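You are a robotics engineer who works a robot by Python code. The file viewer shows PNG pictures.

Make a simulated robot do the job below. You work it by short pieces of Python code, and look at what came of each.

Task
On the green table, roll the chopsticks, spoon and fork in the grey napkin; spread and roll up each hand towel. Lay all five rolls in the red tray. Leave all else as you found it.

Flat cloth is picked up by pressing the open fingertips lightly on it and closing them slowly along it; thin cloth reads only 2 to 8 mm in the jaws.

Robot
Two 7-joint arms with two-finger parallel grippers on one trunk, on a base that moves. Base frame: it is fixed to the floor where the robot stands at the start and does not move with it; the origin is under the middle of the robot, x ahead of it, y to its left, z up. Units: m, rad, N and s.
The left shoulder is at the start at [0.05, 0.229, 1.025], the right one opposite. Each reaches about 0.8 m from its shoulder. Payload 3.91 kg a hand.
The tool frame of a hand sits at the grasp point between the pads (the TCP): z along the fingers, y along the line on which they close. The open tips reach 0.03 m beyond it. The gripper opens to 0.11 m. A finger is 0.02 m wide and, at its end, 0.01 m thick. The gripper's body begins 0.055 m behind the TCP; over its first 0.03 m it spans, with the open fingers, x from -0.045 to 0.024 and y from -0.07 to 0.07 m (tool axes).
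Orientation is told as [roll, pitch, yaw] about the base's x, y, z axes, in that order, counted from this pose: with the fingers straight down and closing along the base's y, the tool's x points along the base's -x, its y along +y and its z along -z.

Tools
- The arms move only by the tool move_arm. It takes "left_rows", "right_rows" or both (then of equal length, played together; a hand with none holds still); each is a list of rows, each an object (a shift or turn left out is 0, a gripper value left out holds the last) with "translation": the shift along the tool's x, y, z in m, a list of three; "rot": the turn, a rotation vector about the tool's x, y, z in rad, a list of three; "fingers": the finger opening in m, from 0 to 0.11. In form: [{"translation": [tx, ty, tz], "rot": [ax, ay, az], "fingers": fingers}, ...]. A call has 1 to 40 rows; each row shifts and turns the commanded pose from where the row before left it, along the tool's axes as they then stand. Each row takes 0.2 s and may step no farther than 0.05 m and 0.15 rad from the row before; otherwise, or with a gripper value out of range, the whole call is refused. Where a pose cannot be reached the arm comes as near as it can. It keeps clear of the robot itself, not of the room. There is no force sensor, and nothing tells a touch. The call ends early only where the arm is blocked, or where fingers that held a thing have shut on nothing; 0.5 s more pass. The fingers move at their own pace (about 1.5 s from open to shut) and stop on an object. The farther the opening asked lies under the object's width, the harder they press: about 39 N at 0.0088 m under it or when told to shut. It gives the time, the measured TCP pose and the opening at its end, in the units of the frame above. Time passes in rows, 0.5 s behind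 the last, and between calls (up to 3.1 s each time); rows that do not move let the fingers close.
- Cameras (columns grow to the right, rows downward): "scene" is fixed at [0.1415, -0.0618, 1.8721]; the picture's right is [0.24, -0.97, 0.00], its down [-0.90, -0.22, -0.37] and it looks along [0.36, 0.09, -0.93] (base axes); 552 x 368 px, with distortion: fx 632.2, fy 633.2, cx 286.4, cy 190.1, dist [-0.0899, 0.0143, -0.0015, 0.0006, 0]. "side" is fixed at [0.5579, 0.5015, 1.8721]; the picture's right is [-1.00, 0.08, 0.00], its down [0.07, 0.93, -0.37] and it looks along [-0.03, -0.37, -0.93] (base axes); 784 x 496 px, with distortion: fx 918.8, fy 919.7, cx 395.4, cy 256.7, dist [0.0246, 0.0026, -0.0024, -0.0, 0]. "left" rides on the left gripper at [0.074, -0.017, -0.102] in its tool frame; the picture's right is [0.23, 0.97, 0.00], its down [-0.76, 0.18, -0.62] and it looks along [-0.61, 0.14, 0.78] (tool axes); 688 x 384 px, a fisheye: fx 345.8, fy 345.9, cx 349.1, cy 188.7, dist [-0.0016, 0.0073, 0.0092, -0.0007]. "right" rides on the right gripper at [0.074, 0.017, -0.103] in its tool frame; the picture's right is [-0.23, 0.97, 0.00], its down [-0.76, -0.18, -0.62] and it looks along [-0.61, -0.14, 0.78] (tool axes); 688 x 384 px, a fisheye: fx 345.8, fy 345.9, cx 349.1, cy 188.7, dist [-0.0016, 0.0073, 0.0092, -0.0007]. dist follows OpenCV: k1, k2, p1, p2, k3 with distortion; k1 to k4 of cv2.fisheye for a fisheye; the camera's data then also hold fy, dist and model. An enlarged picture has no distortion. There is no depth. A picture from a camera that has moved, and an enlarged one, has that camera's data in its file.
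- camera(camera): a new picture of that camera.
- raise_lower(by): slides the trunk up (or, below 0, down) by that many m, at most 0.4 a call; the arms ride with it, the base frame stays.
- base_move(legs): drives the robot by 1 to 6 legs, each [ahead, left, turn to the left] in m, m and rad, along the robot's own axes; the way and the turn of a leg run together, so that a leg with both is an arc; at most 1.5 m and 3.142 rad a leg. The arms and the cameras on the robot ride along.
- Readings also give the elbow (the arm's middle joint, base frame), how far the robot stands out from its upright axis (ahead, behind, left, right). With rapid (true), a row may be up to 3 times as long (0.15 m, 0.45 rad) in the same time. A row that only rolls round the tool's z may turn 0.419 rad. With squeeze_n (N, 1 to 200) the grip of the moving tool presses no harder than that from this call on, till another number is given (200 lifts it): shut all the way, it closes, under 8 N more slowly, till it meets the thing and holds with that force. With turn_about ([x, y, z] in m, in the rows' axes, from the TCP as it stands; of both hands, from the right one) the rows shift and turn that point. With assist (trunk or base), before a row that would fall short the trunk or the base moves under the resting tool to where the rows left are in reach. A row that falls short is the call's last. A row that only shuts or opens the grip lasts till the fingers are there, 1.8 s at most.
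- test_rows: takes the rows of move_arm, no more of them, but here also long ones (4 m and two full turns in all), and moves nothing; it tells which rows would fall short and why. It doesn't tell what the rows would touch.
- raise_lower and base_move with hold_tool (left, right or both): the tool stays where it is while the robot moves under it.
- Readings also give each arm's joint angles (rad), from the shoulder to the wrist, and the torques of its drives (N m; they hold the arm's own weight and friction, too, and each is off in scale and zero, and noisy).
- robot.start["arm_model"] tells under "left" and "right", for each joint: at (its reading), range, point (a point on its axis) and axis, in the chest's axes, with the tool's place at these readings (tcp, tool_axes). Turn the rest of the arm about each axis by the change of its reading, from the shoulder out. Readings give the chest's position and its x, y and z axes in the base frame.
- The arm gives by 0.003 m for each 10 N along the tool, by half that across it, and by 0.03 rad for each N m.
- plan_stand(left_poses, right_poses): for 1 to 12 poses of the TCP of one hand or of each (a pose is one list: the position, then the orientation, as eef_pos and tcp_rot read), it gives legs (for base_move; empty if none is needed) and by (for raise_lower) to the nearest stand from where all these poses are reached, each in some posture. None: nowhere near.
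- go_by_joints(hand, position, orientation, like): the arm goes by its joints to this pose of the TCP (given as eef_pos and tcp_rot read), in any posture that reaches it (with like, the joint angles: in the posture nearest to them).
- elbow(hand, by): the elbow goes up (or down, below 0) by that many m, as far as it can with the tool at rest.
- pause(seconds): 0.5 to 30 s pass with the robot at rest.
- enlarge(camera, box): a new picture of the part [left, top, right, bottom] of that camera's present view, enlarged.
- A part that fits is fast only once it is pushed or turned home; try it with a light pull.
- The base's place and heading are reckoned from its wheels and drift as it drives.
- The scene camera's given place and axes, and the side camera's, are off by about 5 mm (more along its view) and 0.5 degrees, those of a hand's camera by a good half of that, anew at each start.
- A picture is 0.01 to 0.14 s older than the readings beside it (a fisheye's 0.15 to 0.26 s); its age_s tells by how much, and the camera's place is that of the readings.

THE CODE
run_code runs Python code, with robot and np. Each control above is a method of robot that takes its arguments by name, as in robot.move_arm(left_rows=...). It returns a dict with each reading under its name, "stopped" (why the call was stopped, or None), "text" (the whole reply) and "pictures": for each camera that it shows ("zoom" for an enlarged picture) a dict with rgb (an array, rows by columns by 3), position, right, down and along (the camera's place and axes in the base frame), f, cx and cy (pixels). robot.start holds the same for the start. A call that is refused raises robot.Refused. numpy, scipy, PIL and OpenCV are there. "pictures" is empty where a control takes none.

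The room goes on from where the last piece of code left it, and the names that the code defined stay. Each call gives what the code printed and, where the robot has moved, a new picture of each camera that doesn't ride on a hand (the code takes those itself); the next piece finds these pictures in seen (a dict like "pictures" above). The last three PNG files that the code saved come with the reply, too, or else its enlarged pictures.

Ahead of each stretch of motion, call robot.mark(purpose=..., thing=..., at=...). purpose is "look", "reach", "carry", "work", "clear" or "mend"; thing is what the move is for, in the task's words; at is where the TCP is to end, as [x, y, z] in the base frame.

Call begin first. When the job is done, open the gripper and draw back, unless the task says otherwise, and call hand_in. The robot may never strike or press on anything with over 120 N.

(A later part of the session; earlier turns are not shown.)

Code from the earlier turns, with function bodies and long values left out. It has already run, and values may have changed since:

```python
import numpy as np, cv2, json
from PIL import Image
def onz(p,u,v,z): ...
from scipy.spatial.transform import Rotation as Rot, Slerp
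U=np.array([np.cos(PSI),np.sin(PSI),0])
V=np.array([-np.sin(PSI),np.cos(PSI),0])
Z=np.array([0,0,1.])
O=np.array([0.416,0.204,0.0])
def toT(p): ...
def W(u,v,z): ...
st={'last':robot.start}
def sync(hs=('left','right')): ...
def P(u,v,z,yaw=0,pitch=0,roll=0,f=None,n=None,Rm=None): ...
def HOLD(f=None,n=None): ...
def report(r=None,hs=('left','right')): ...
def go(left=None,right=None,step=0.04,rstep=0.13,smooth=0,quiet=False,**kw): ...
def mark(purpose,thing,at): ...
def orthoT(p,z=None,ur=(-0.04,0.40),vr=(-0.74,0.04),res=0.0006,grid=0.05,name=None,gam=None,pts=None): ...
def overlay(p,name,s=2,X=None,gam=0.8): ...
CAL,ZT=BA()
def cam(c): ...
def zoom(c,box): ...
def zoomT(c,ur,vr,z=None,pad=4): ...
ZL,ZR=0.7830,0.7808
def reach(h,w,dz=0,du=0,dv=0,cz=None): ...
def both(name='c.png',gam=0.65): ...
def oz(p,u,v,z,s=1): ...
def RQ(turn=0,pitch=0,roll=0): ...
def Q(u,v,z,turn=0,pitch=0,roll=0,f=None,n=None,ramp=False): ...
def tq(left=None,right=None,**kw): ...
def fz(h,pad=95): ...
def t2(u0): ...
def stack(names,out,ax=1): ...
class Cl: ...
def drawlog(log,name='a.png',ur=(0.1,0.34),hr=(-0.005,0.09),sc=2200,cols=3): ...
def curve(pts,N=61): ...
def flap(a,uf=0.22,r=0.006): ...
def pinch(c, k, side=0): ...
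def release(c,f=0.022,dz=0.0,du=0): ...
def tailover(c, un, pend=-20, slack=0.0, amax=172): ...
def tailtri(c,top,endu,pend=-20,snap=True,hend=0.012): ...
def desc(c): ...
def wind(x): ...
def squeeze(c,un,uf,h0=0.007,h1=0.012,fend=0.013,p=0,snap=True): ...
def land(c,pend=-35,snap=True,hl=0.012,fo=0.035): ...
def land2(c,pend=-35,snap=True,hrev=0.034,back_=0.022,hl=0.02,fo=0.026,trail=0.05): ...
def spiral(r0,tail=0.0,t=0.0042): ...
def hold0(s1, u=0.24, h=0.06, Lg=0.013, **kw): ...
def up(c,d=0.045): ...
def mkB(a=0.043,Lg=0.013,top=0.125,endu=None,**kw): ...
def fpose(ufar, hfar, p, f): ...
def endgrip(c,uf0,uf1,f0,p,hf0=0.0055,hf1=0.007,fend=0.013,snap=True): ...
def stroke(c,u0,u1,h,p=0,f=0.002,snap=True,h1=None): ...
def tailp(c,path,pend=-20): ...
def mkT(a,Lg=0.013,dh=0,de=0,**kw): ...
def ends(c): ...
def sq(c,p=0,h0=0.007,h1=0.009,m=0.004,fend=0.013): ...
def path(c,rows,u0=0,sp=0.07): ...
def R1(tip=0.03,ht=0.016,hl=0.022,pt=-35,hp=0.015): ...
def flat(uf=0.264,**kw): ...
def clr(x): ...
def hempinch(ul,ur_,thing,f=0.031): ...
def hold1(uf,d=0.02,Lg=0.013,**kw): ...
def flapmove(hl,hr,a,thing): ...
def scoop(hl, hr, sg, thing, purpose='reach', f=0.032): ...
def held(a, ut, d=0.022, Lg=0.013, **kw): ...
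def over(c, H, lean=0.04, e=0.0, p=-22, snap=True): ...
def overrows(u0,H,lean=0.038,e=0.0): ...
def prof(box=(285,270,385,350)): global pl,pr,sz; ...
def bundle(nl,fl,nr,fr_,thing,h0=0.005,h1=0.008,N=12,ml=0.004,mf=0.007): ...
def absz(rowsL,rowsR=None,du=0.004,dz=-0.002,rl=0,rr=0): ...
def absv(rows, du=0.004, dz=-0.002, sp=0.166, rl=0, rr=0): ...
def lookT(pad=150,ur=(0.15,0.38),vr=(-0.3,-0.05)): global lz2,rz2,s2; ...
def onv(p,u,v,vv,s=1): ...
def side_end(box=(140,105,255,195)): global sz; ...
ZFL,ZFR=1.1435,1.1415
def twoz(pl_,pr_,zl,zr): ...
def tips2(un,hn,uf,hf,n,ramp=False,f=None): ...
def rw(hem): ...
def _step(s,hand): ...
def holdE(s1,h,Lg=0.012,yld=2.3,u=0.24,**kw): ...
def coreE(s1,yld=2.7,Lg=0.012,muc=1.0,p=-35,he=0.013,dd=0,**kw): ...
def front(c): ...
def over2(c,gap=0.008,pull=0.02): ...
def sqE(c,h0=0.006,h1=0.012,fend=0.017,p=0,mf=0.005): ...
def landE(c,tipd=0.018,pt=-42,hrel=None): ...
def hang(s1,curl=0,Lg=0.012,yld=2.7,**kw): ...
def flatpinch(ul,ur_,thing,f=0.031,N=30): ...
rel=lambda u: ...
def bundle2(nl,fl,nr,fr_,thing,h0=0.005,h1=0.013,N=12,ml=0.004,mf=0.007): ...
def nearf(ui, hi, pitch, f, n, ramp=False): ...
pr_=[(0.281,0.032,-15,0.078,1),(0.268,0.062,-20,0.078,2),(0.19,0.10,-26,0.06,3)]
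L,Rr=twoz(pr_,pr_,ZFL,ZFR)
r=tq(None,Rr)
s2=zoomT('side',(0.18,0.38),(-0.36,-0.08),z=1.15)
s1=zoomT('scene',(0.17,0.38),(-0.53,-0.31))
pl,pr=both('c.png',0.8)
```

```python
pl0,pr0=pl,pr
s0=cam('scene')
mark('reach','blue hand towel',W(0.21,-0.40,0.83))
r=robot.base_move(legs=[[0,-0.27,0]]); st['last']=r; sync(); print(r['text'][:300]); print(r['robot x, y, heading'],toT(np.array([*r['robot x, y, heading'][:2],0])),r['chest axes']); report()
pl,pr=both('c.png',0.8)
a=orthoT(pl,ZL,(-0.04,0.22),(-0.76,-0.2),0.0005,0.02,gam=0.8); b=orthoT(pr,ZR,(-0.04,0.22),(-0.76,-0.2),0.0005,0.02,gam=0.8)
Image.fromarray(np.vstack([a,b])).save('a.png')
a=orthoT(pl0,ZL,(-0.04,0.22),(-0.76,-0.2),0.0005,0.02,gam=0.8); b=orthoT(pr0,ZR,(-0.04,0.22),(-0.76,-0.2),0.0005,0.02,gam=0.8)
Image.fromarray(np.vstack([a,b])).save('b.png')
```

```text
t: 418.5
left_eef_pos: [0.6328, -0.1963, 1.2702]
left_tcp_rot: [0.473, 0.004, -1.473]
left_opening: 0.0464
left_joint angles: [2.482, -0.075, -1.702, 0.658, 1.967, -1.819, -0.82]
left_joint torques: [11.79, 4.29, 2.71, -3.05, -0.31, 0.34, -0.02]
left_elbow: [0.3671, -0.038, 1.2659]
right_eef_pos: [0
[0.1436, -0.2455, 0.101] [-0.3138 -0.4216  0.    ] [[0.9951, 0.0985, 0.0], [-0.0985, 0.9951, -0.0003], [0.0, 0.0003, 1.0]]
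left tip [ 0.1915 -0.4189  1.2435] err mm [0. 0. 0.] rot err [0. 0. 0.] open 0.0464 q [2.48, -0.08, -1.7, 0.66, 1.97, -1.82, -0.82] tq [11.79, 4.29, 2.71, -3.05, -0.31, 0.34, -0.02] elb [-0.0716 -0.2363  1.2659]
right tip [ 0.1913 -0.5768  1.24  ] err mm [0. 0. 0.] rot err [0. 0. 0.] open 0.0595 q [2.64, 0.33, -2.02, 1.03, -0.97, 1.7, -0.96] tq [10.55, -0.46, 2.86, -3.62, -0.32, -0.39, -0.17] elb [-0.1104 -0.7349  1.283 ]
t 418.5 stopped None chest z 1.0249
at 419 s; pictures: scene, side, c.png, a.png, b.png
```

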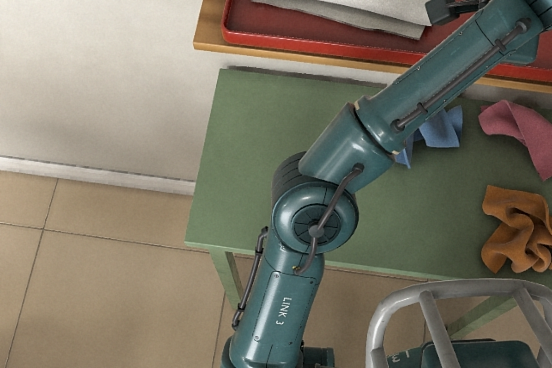

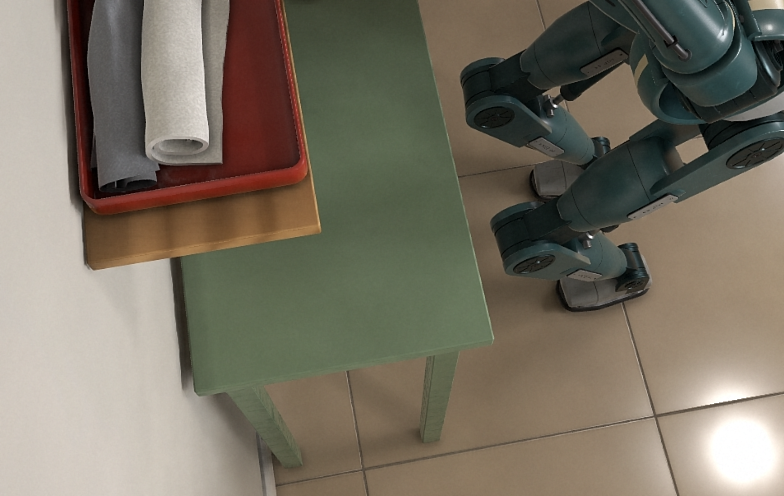

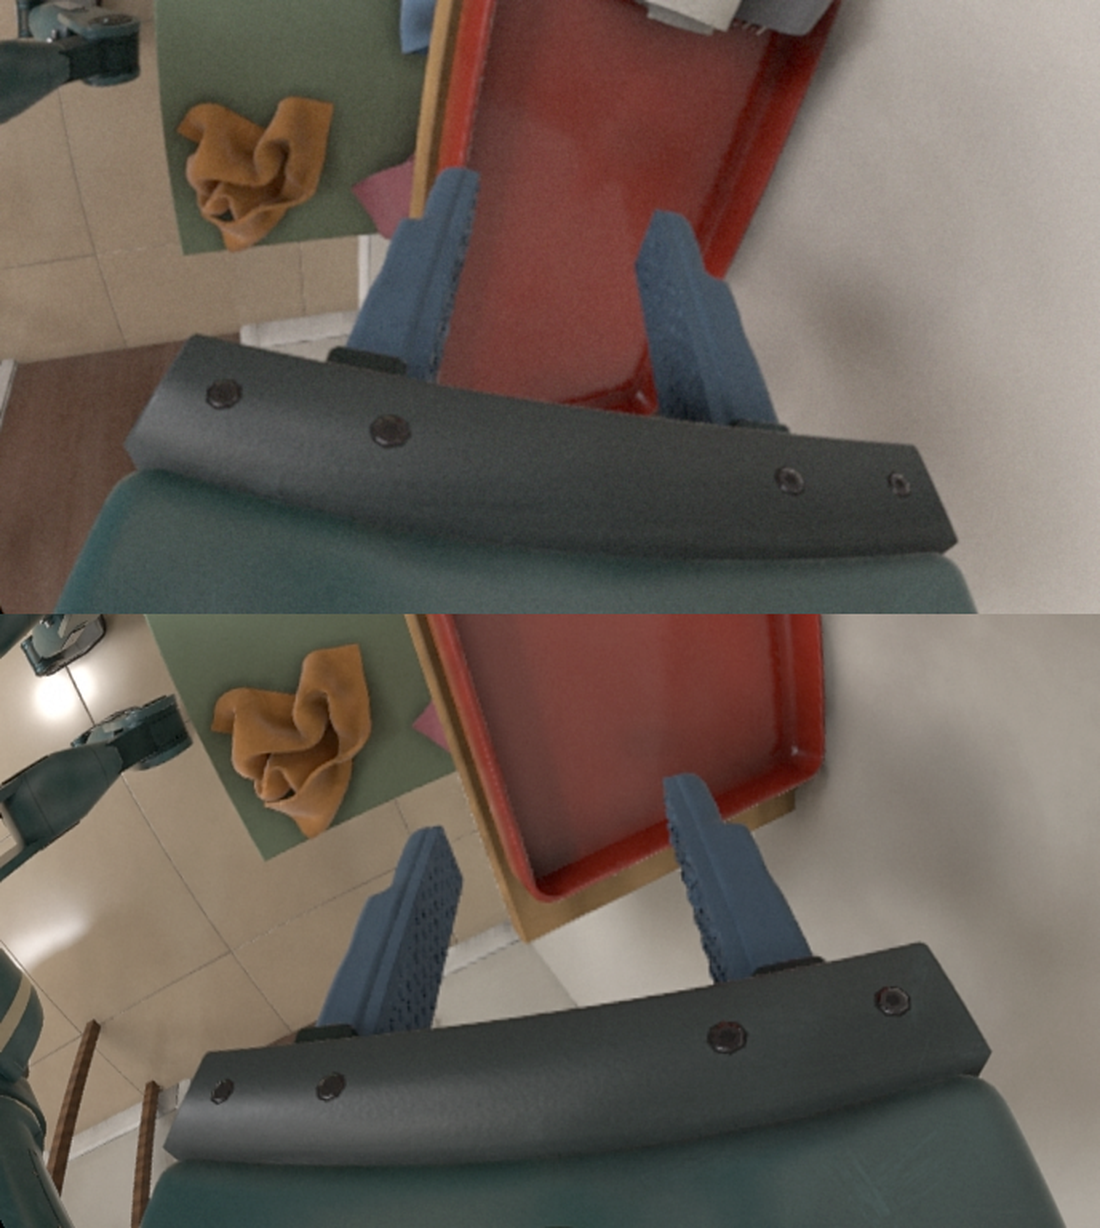

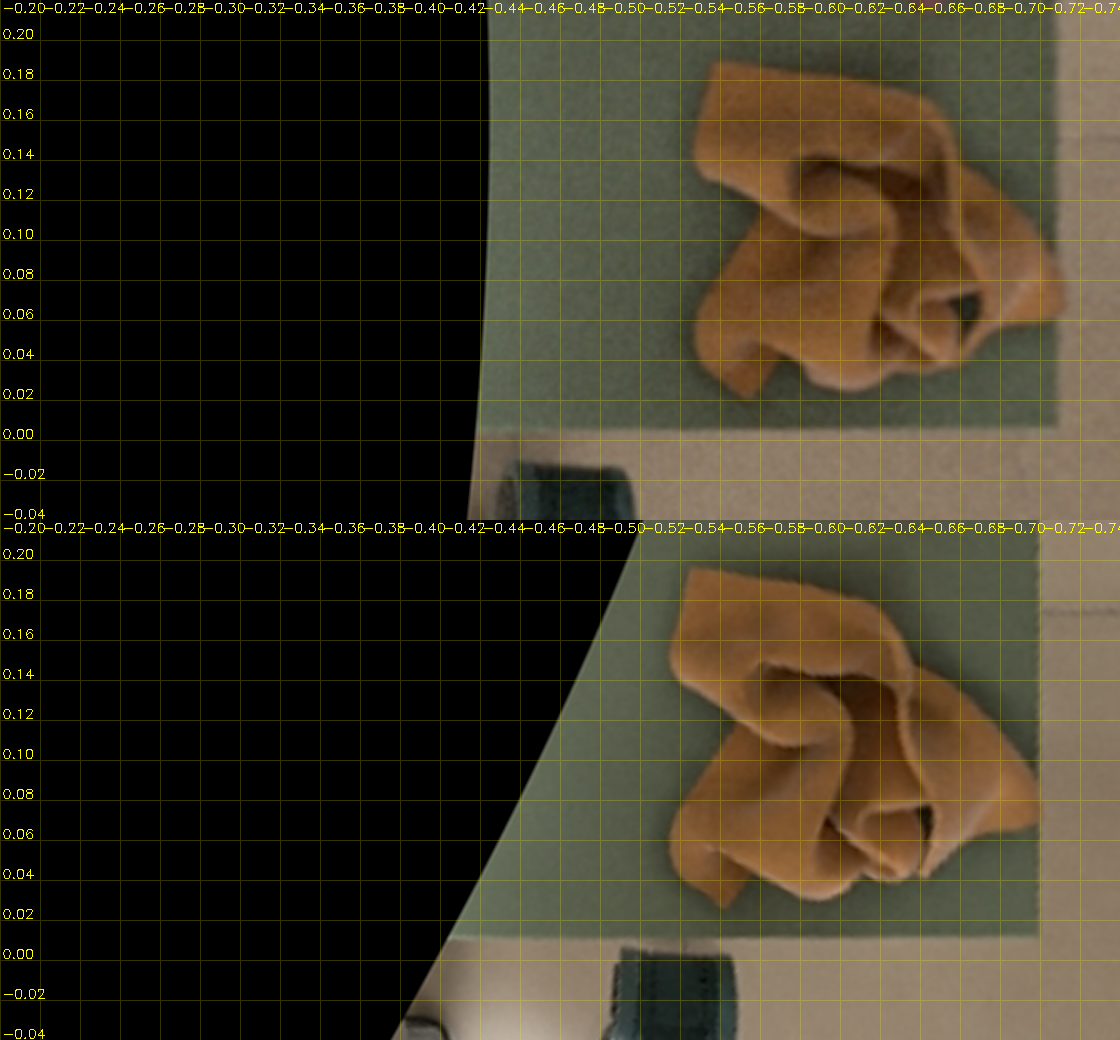

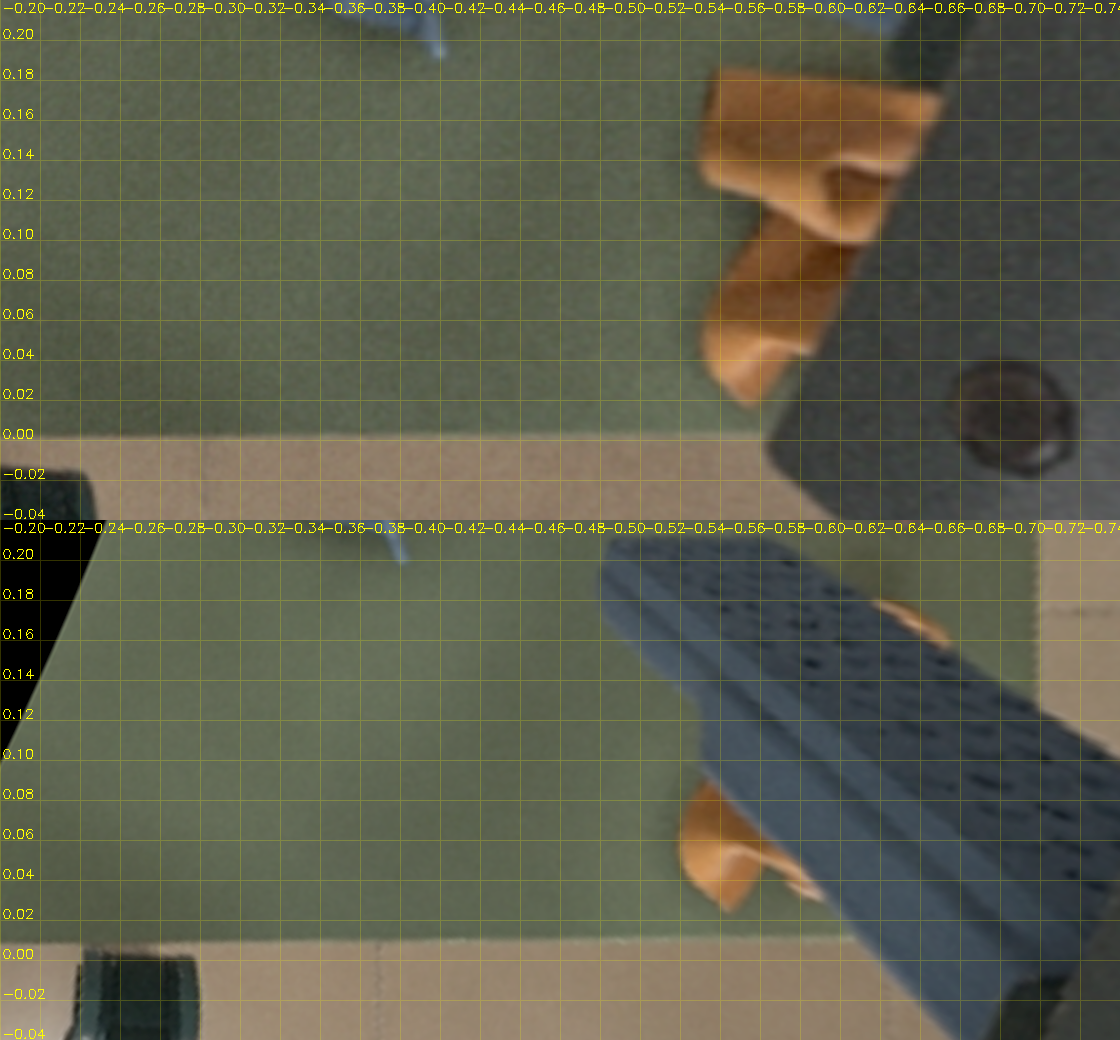

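```python
def QT(u,v,z,turn=0,pitch=0,roll=0,f=None,n=None,ramp=False):
    Rm=Rot.from_rotvec(V*np.radians(pitch)).as_matrix()@Rot.from_rotvec(U*np.radians(roll)).as_matrix()@RQ(turn,0,0)
    x=P(u,v,z,f=f,n=n,Rm=Rm); x['ramp']=ramp; return x
for a in [(0,-20,0),(0,0,25),(0,-20,25)]:
    print(np.round(Q(0,0,1,*a)['R'][:,2]@np.array([U,V,Z]).T,3),np.round(QT(0,0,1,*a)['R'][:,2]@np.array([U,V,Z]).T,3))
L=[QT(0.125,-0.41,1.215,5,-26,0,0.04,2),QT(0.09,-0.40,1.10,25,-25,0,None,3),QT(0.10,-0.39,0.96,52,-20,0,None,4),QT(0.15,-0.385,0.875,70,-14,0,None,3),QT(0.18,-0.385,0.845,75,-10,0,None,1)]
print([clr(x) for x in L]); r=tq(L,None)
```

```text
[ 0.342  0.    -0.94 ] [ 0.342  0.    -0.94 ]
[-0.     0.423 -0.906] [ 0.     0.423 -0.906]
[ 0.31   0.423 -0.852] [ 0.31   0.423 -0.852]
[0.112, 0.144, 0.116, 0.05, 0.028]
13 every row is in reach
at 419 s; pictures: scene, side
```

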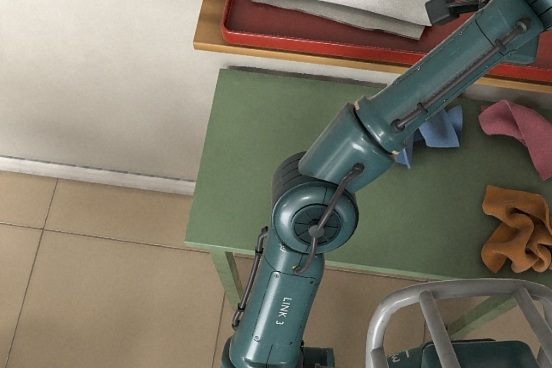

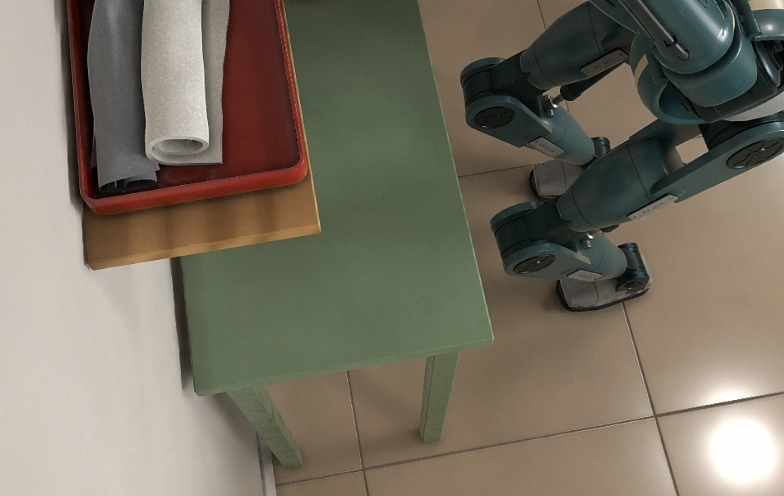

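```python
L=[QT(0.125,-0.41,1.215,10,-26,0,0.04,2),QT(0.09,-0.40,1.10,34,-25,0,None,3),QT(0.10,-0.39,0.96,66,-20,0,None,4),QT(0.15,-0.388,0.875,88,-14,0,None,3),QT(0.178,-0.39,0.848,95,-10,0,None,1)]
print([clr(x) for x in L]); r=tq(L,None)
if 'every row' in r['text']:
    mark('reach','blue hand towel',W(0.21,-0.395,0.82)); go(L,None,quiet=True,squeeze_n=200); report(hs=('left',))
    pl=cam('left'); overlay(pl,'a.png',1.6); lz2=fz('left',110); overlay(lz2,'b.png',1.2); s1=zoomT('scene',(0.15,0.38),(-0.53,-0.31)); overlay(s1,'c.png',1.3)
```

```text
[0.112, 0.144, 0.116, 0.05, 0.027]
13 every row is in reach
left tip [ 0.1773 -0.3898  0.849 ] err mm [-0.7  0.   1. ] rot err [ 0.006 -0.001 -0.002] open 0.0405 q [2.13, 0.21, -2.15, 1.62, 1.96, -1.09, 1.29] tq [14.71, 1.66, 5.21, -3.36, -0.12, -0.04, -0.06] elb [ 0.0041 -0.147   1.1771]
t 422.2 stopped None chest z 1.0252
at 422 s; pictures: scene, side, a.png, b.png, c.png
```

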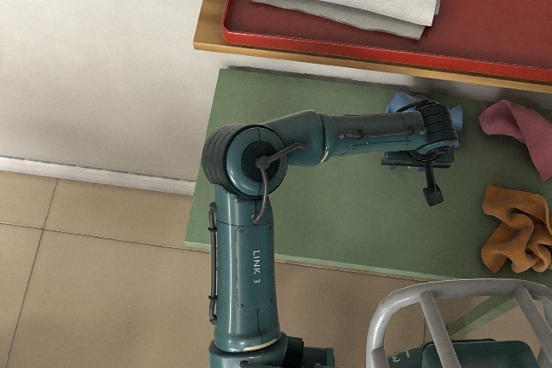

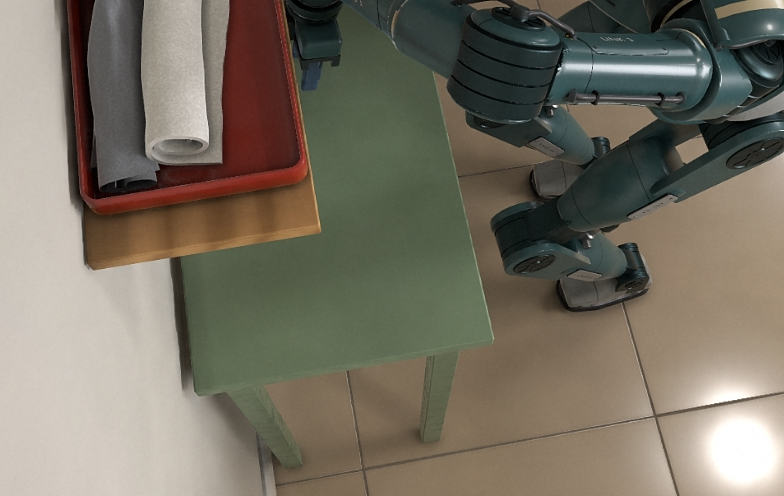

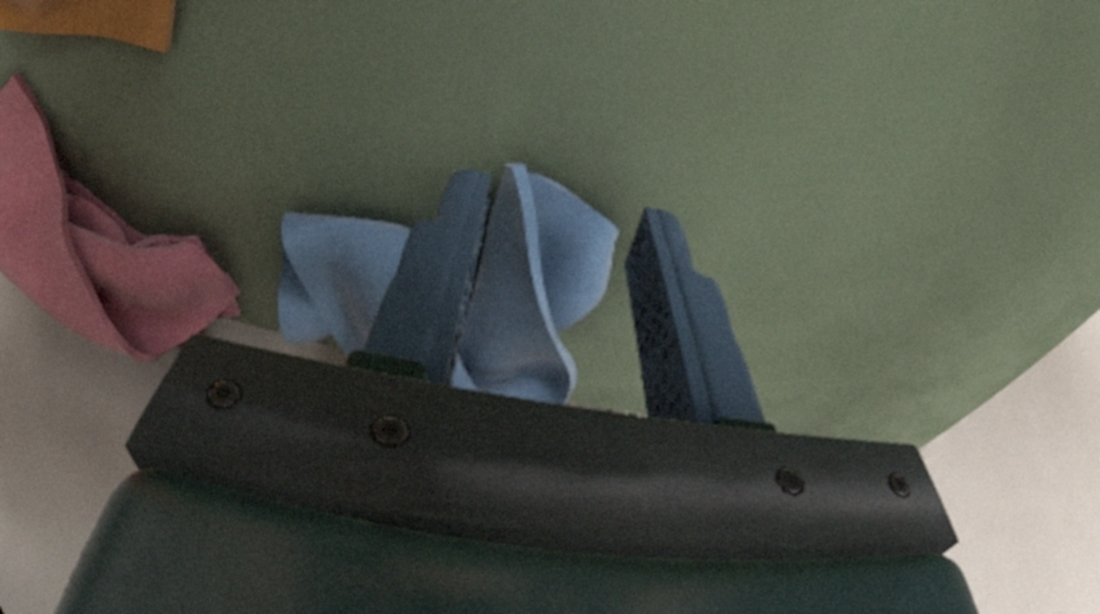

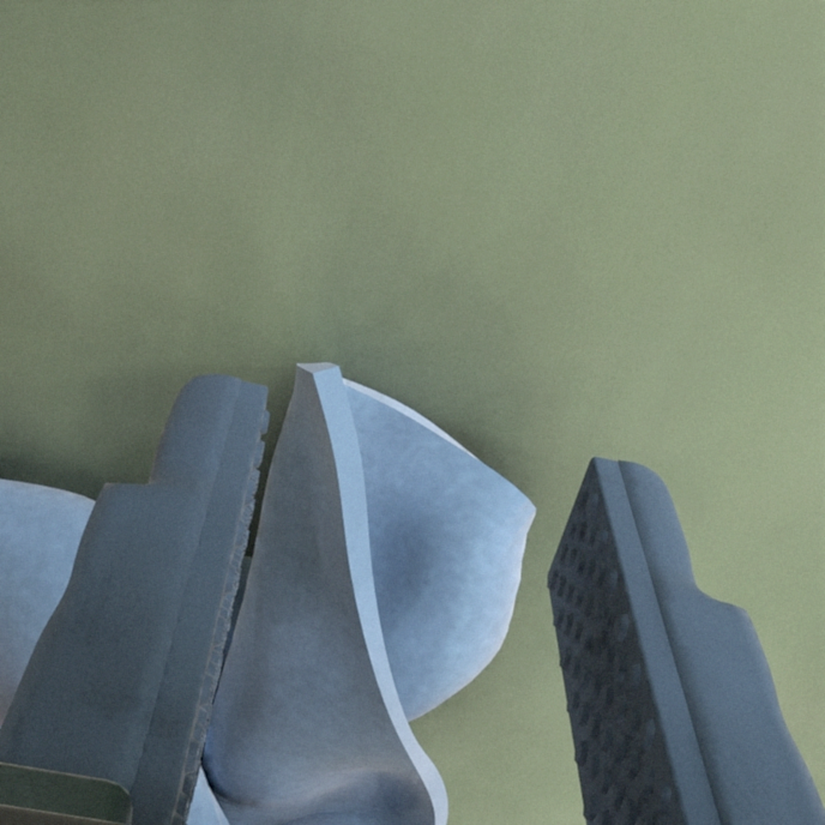

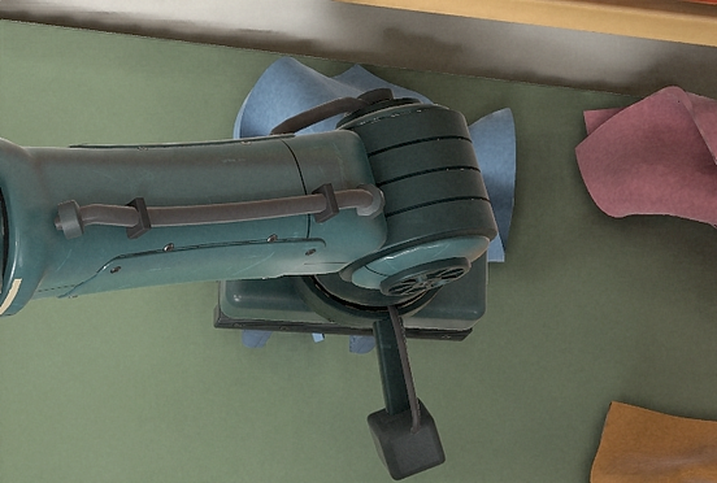

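```python
def rayT(p,x,y,s=1):
    a=oz(p,x,y,0.70,s).astype(float); a=toT(onz(p,(x+.5)/s-.5,(y+.5)/s-.5,0.70)); c=toT(np.array(p['position'])); d=a-c; return c,d/np.linalg.norm(d)
def rayO(p,u,v,z):
    c=toT(np.array(p['position'])); d=np.array([u,v,z])-c; return c,d/np.linalg.norm(d)
def tri(*rs):
    A=sum(np.eye(3)-np.outer(d,d) for c,d in rs); b=sum((np.eye(3)-np.outer(d,d))@c for c,d in rs); x=np.linalg.solve(A,b)
    return np.round(x,4),[round(float(np.linalg.norm(np.cross(x-c,d))),4) for c,d in rs]
print('A',tri(rayT(lz2,320,368,1.2),rayO(s0,0.198,-0.398,ZT+0.01)), tri(rayT(lz2,320,368,1.2),rayO(pl0,0.191,-0.40,ZL)),tri(rayT(lz2,320,368,1.2),rayO(pr0,0.199,-0.382,ZR)))
print('lobe pt',tri(rayT(lz2,536,510,1.2),rayO(s0,0.221,-0.348,ZT+0.01)))
print('lobe pt2',tri(rayT(lz2,505,640,1.2),rayO(s0,0.252,-0.345,ZT+0.01)))
for px in [(333,410),(350,480),(360,580),(400,720)]:
    c,d=rayT(lz2,*px,1.2); best=[]
    for (u,v) in [(0.205,-0.394),(0.21,-0.392),(0.22,-0.388),(0.23,-0.385),(0.24,-0.381),(0.25,-0.377),(0.26,-0.372),(0.27,-0.366),(0.28,-0.358)]:
        best.append(tri((c,d),rayO(s0,u,v,ZT+0.01)))
    print(px,sorted(best,key=lambda b:b[1][0])[:2])
```

```text
A (array([ 0.2014, -0.4003,  0.792 ]), [0.0027, 0.0027]) (array([ 0.1943, -0.3984,  0.7961]), [0.0069, 0.0069]) (array([ 0.2042, -0.392 ,  0.7815]), [0.0111, 0.0111])
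lobe pt (array([ 0.2277, -0.3498,  0.7827]), [0.001, 0.001])
lobe pt2 (array([ 0.2528, -0.3461,  0.7961]), [0.0018, 0.0018])
(333, 410) [(array([ 0.2397, -0.3937,  0.7543]), [0.0001, 0.0001]), (array([ 0.2176, -0.3952,  0.7819]), [0.0019, 0.0019])]
(350, 480) [(array([ 0.2393, -0.3877,  0.7765]), [0.0003, 0.0003]), (array([ 0.2599, -0.3856,  0.7533]), [0.0013, 0.0013])]
(360, 580) [(array([ 0.2957, -0.372 ,  0.7472]), [0.0003, 0.0003]), (array([ 0.3204, -0.3668,  0.7214]), [0.0007, 0.0007])]
(400, 720) [(array([ 0.2589, -0.3655,  0.819 ]), [0.0029, 0.0029]), (array([ 0.242 , -0.3697,  0.8327]), [0.0031, 0.0031])]
at 422 s; pictures: none, as the robot has not moved
```

```python
lzA=lz2
L=[QT(0.206,-0.396,0.818,95,-8,0,0.028,2),QT(0.211,-0.396,0.804,95,-8,0,0.028,1)]
mark('reach','blue hand towel',L[-1]); go(L,None,quiet=True); report(hs=('left',))
lz2=fz('left',110); overlay(lz2,'b.png',1.2); sz=zoom('side',(270,50,370,150)); overlay(sz,'a.png',1.0)
```

```text
left tip [ 0.211  -0.3962  0.8046] err mm [ 0.  -0.1  0.6] rot err [-0.002  0.001 -0.   ] open 0.0283 q [1.97, 0.15, -2.16, 1.43, 1.95, -1.08, 1.19] tq [16.06, 1.26, 5.11, -2.63, -0.2, 0.11, 0.02] elb [ 0.0265 -0.1642  1.1361]
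t 423.2 stopped None chest z 1.0252
at 423 s; pictures: scene, side, b.png, a.png
```

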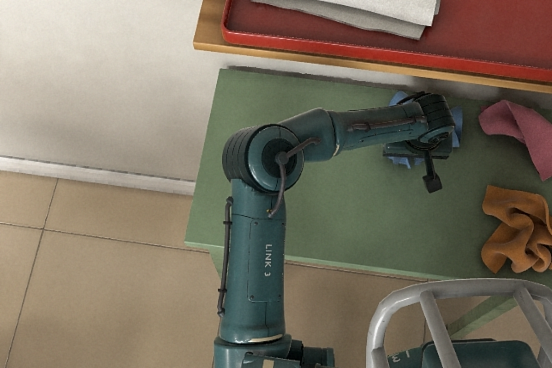

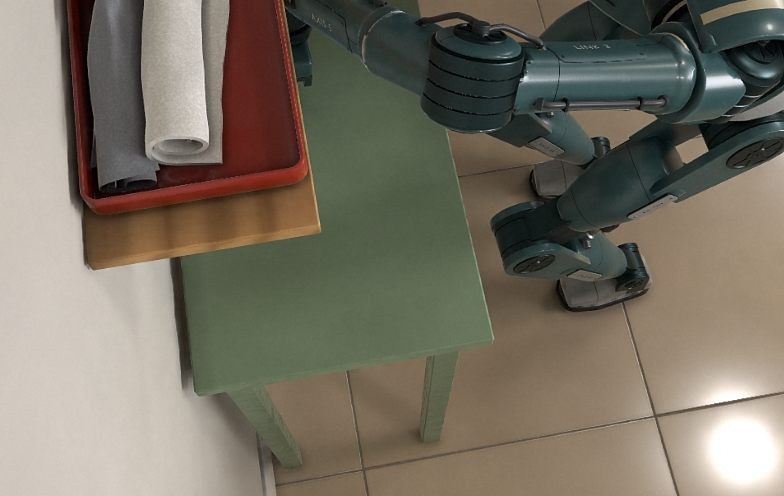

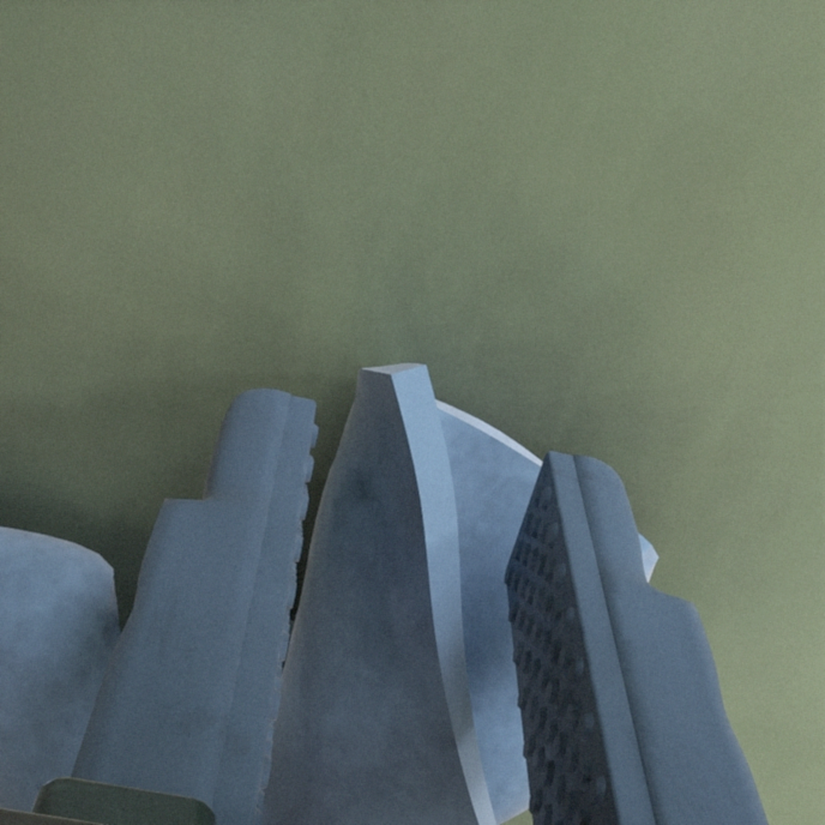

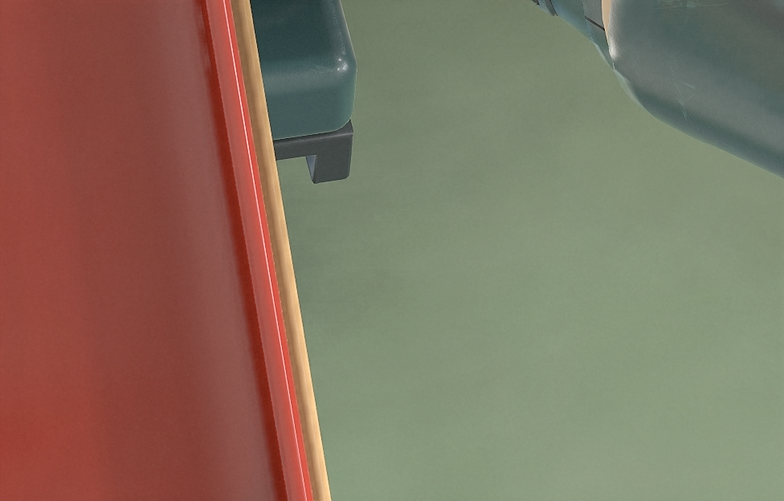

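```python
print(tri(rayT(lz2,392,374,1.2),rayT(lzA,314,372,1.2)),tri(rayT(lz2,658,557,1.2),rayT(lzA,536,510,1.2)))
c2,d2=rayT(lz2,392,374,1.2); c1,d1=rayT(lzA,314,372,1.2); print(c1,d1,c2,d2)
for t in (0.11,0.13,0.15,0.165): print(t,c2+t*d2)
print('right cam',tri(rayT(lz2,392,374,1.2),rayO(pr0,0.199,-0.382,ZR)),tri(rayT(lz2,392,374,1.2),rayO(pl0,0.191,-0.40,ZL)), tri(rayO(s0,0.198,-0.398,ZT+0.01),rayO(pl0,0.194,-0.40,ZL)))
print(lz2['f'],lzA['f'])
```

```text
(array([ 0.1971, -0.4036,  0.8033]), [0.0001, 0.0001]) (array([ 0.2267, -0.351 ,  0.7847]), [0.0005, 0.0005])
[ 0.0842 -0.4141  0.9646] [ 0.57279818  0.05378677 -0.81792984] [ 0.1225 -0.4197  0.9241] [ 0.52131952  0.11211578 -0.84596455]
0.11 [ 0.17984515 -0.40736726  0.8310439 ]
0.13 [ 0.19027154 -0.40512495  0.81412461]
0.15 [ 0.20069793 -0.40288263  0.79720532]
0.165 [ 0.20851772 -0.4012009   0.78451585]
right cam (array([ 0.2057, -0.3921,  0.7766]), [0.0107, 0.0107]) (array([ 0.1954, -0.3991,  0.7941]), [0.0072, 0.0072]) (array([ 0.1949, -0.3959,  0.7949]), [0.0033, 0.0033])
951.7 953.0
at 423 s; pictures: none, as the robot has not moved
```

```python
L=[QT(0.210,-0.399,0.7925,95,-8,0,0.026,2)]
mark('reach','blue hand towel',L[-1]); go(L,None,quiet=True); go([HOLD(0.0,1)],None,squeeze_n=25)
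lz2=fz('left',130); overlay(lz2,'b.png',1.2)
```

```text
left tip [ 0.2092 -0.3991  0.7935] err mm [-0.8 -0.1  1. ] rot err [-0.002  0.001 -0.   ] open 0.0032 q [1.96, 0.13, -2.19, 1.43, 1.95, -1.05, 1.2] tq [15.52, 1.04, 5.05, -2.98, -0.13, 0.02, -0.03] elb [ 0.0279 -0.1695  1.1328]
t 426.0 stopped None chest z 1.025
at 426 s; pictures: scene, side, b.png
```

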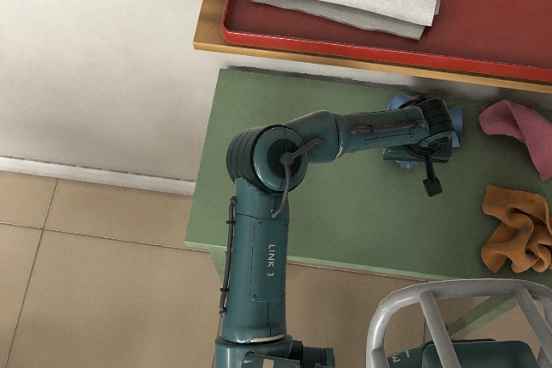

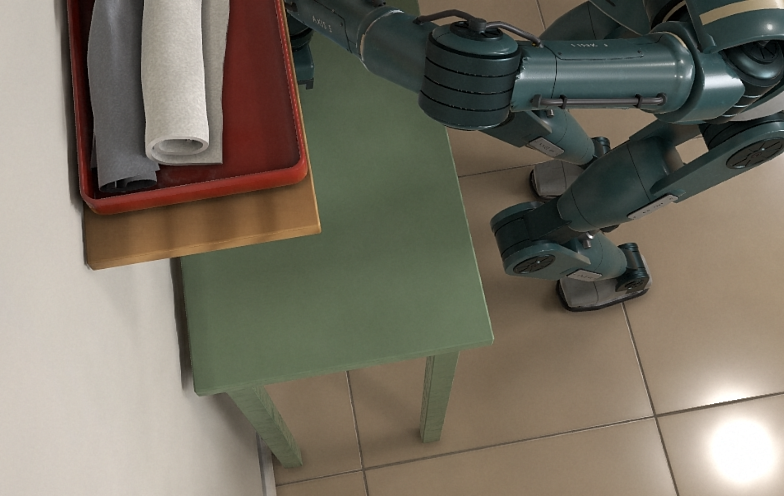

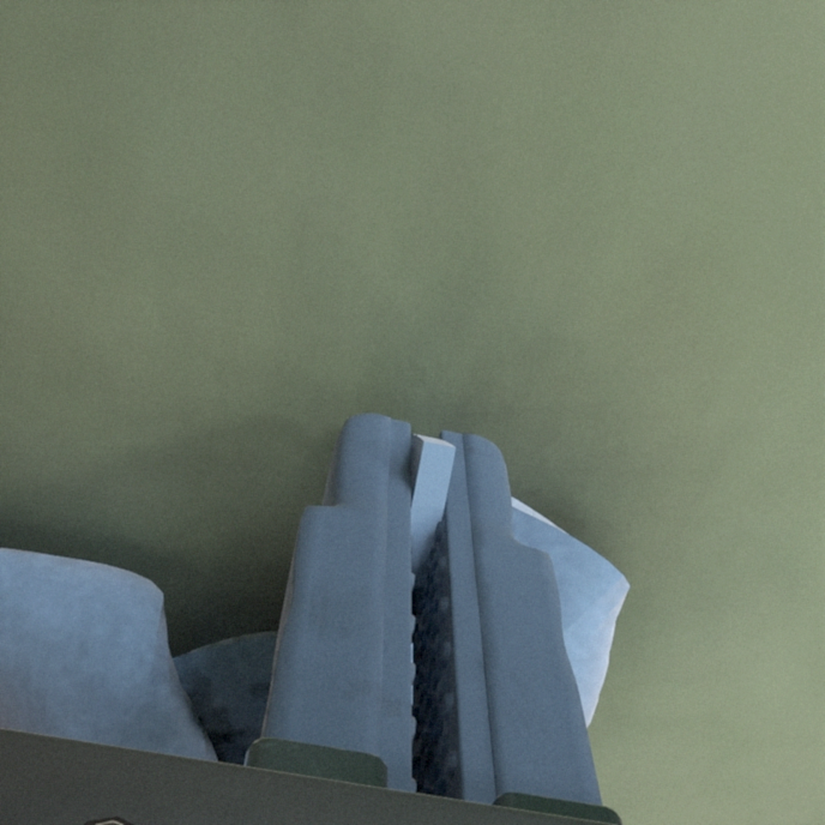

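```python
L=[QT(0.198,-0.395,0.825,90,-9,0,None,1),QT(0.165,-0.38,0.87,74,-12,0,None,2),QT(0.11,-0.35,0.945,50,-17,0,None,3),QT(0.085,-0.315,1.04,24,-18,0,None,4),QT(0.08,-0.29,1.12,0,-18,0,None,4)]
Rr=[QT(0.165,-0.58,1.235,0,-26,0,0.05,1),QT(0.11,-0.585,1.205,0,-24,6,None,2),QT(0.08,-0.585,1.11,0,-20,20,None,3),QT(0.075,-0.56,1.02,0,-14,38,None,4),QT(0.075,-0.50,0.96,0,-10,52,None,4)]
print([clr(x) for x in L+Rr]); r=tq(L,Rr)
if 'every row' in r['text']:
    mark('work','blue hand towel',L[-1]); go(L,Rr,quiet=True); report()
    pl,pr=both('a.png',0.8); sz=zoom('side',(290,0,470,200)); overlay(sz,'b.png',1.2); s1=zoom('scene',(300,100,500,280)); overlay(s1,'c.png',1.3)
```

```text
[0.036, 0.03, 0.095, 0.124, 0.129, 0.072, 0.12, 0.132, 0.108, 0.092]
14 every row is in reach
left tip [ 0.0799 -0.29    1.1207] err mm [-0.  -0.   0.8] rot err [-0.     0.002 -0.003] open 0.003 q [2.53, 0.62, -1.73, 1.75, 2.13, -1.7, -0.45] tq [8.87, -1.21, 4.6, -3.9, -0.36, 0.18, -0.05] elb [-0.1092 -0.0308  1.24  ]
right tip [ 0.075  -0.5011  0.9599] err mm [-0.  -1.1 -0.1] rot err [-0.    -0.    -0.003] open 0.0505 q [2.1, 1.1, -1.94, 2.17, -0.81, 0.73, -0.87] tq [8.87, -2.63, 5.52, -1.05, 0.16, -0.77, -0.18] elb [-0.122  -0.9206  1.0981]
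t 429.4 stopped None chest z 1.0248
at 431 s; pictures: scene, side, a.png, b.png, c.png
```

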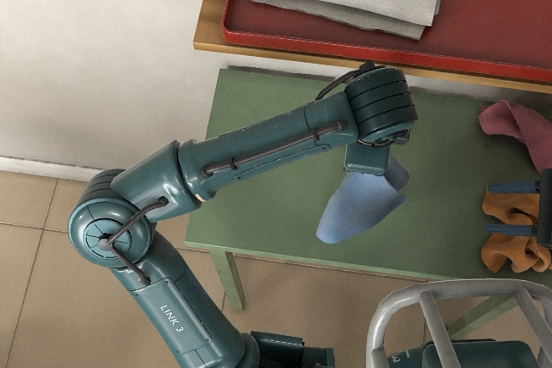

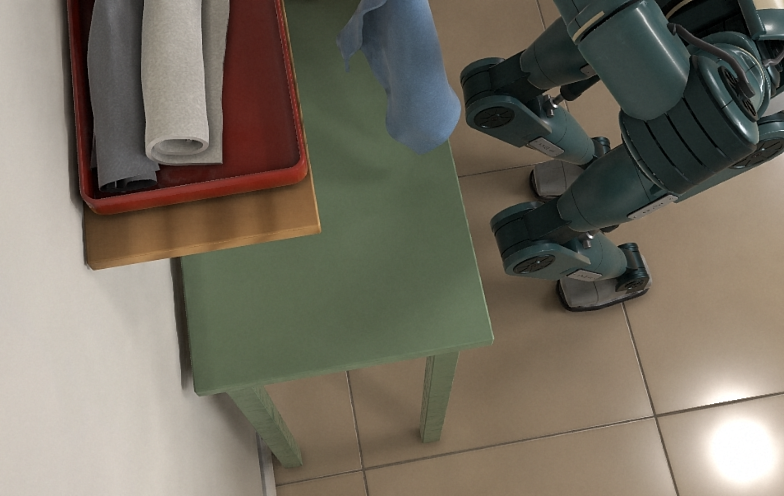

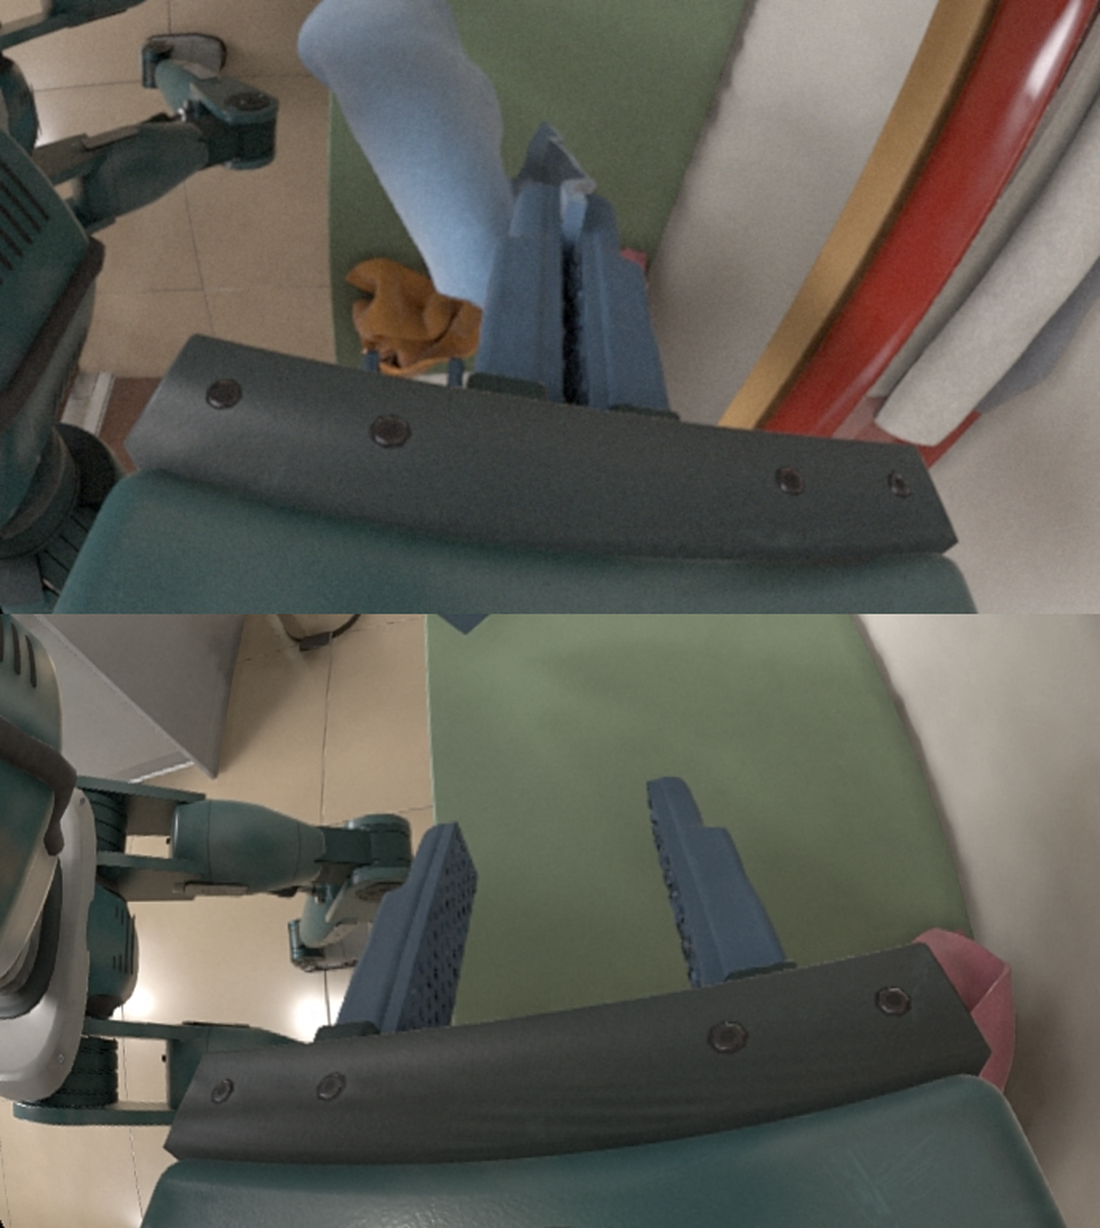

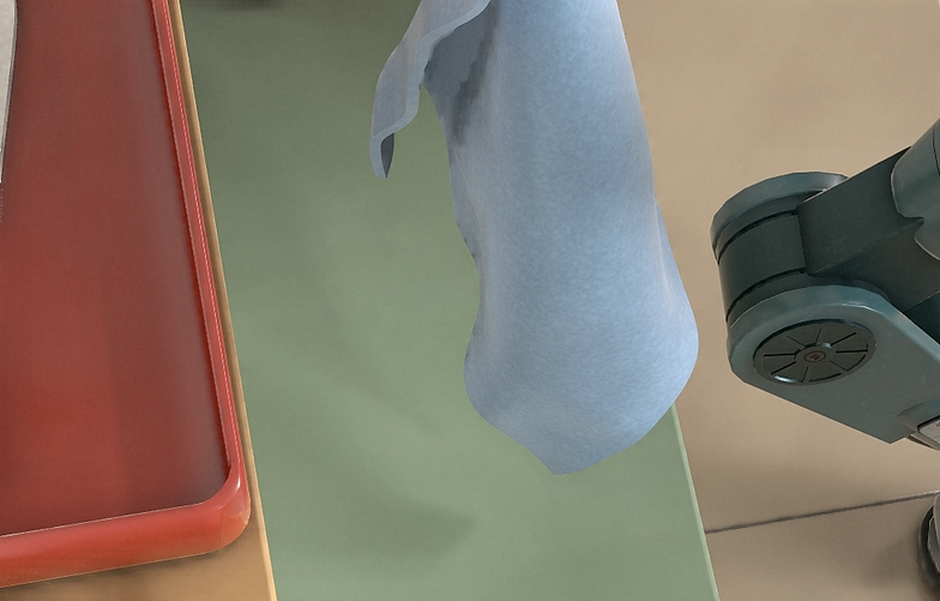

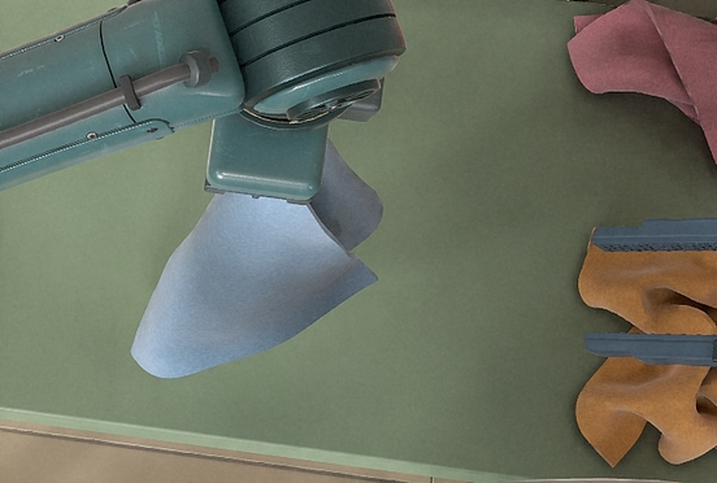

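```python
pl,pr=both('a.png',0.8); sz=zoom('side',(300,0,480,200)); overlay(sz,'b.png',1.2); s1=zoom('scene',(290,130,450,270)); overlay(s1,'c.png',1.5)
```

```text
at 435 s; pictures: a.png, b.png, c.png
```

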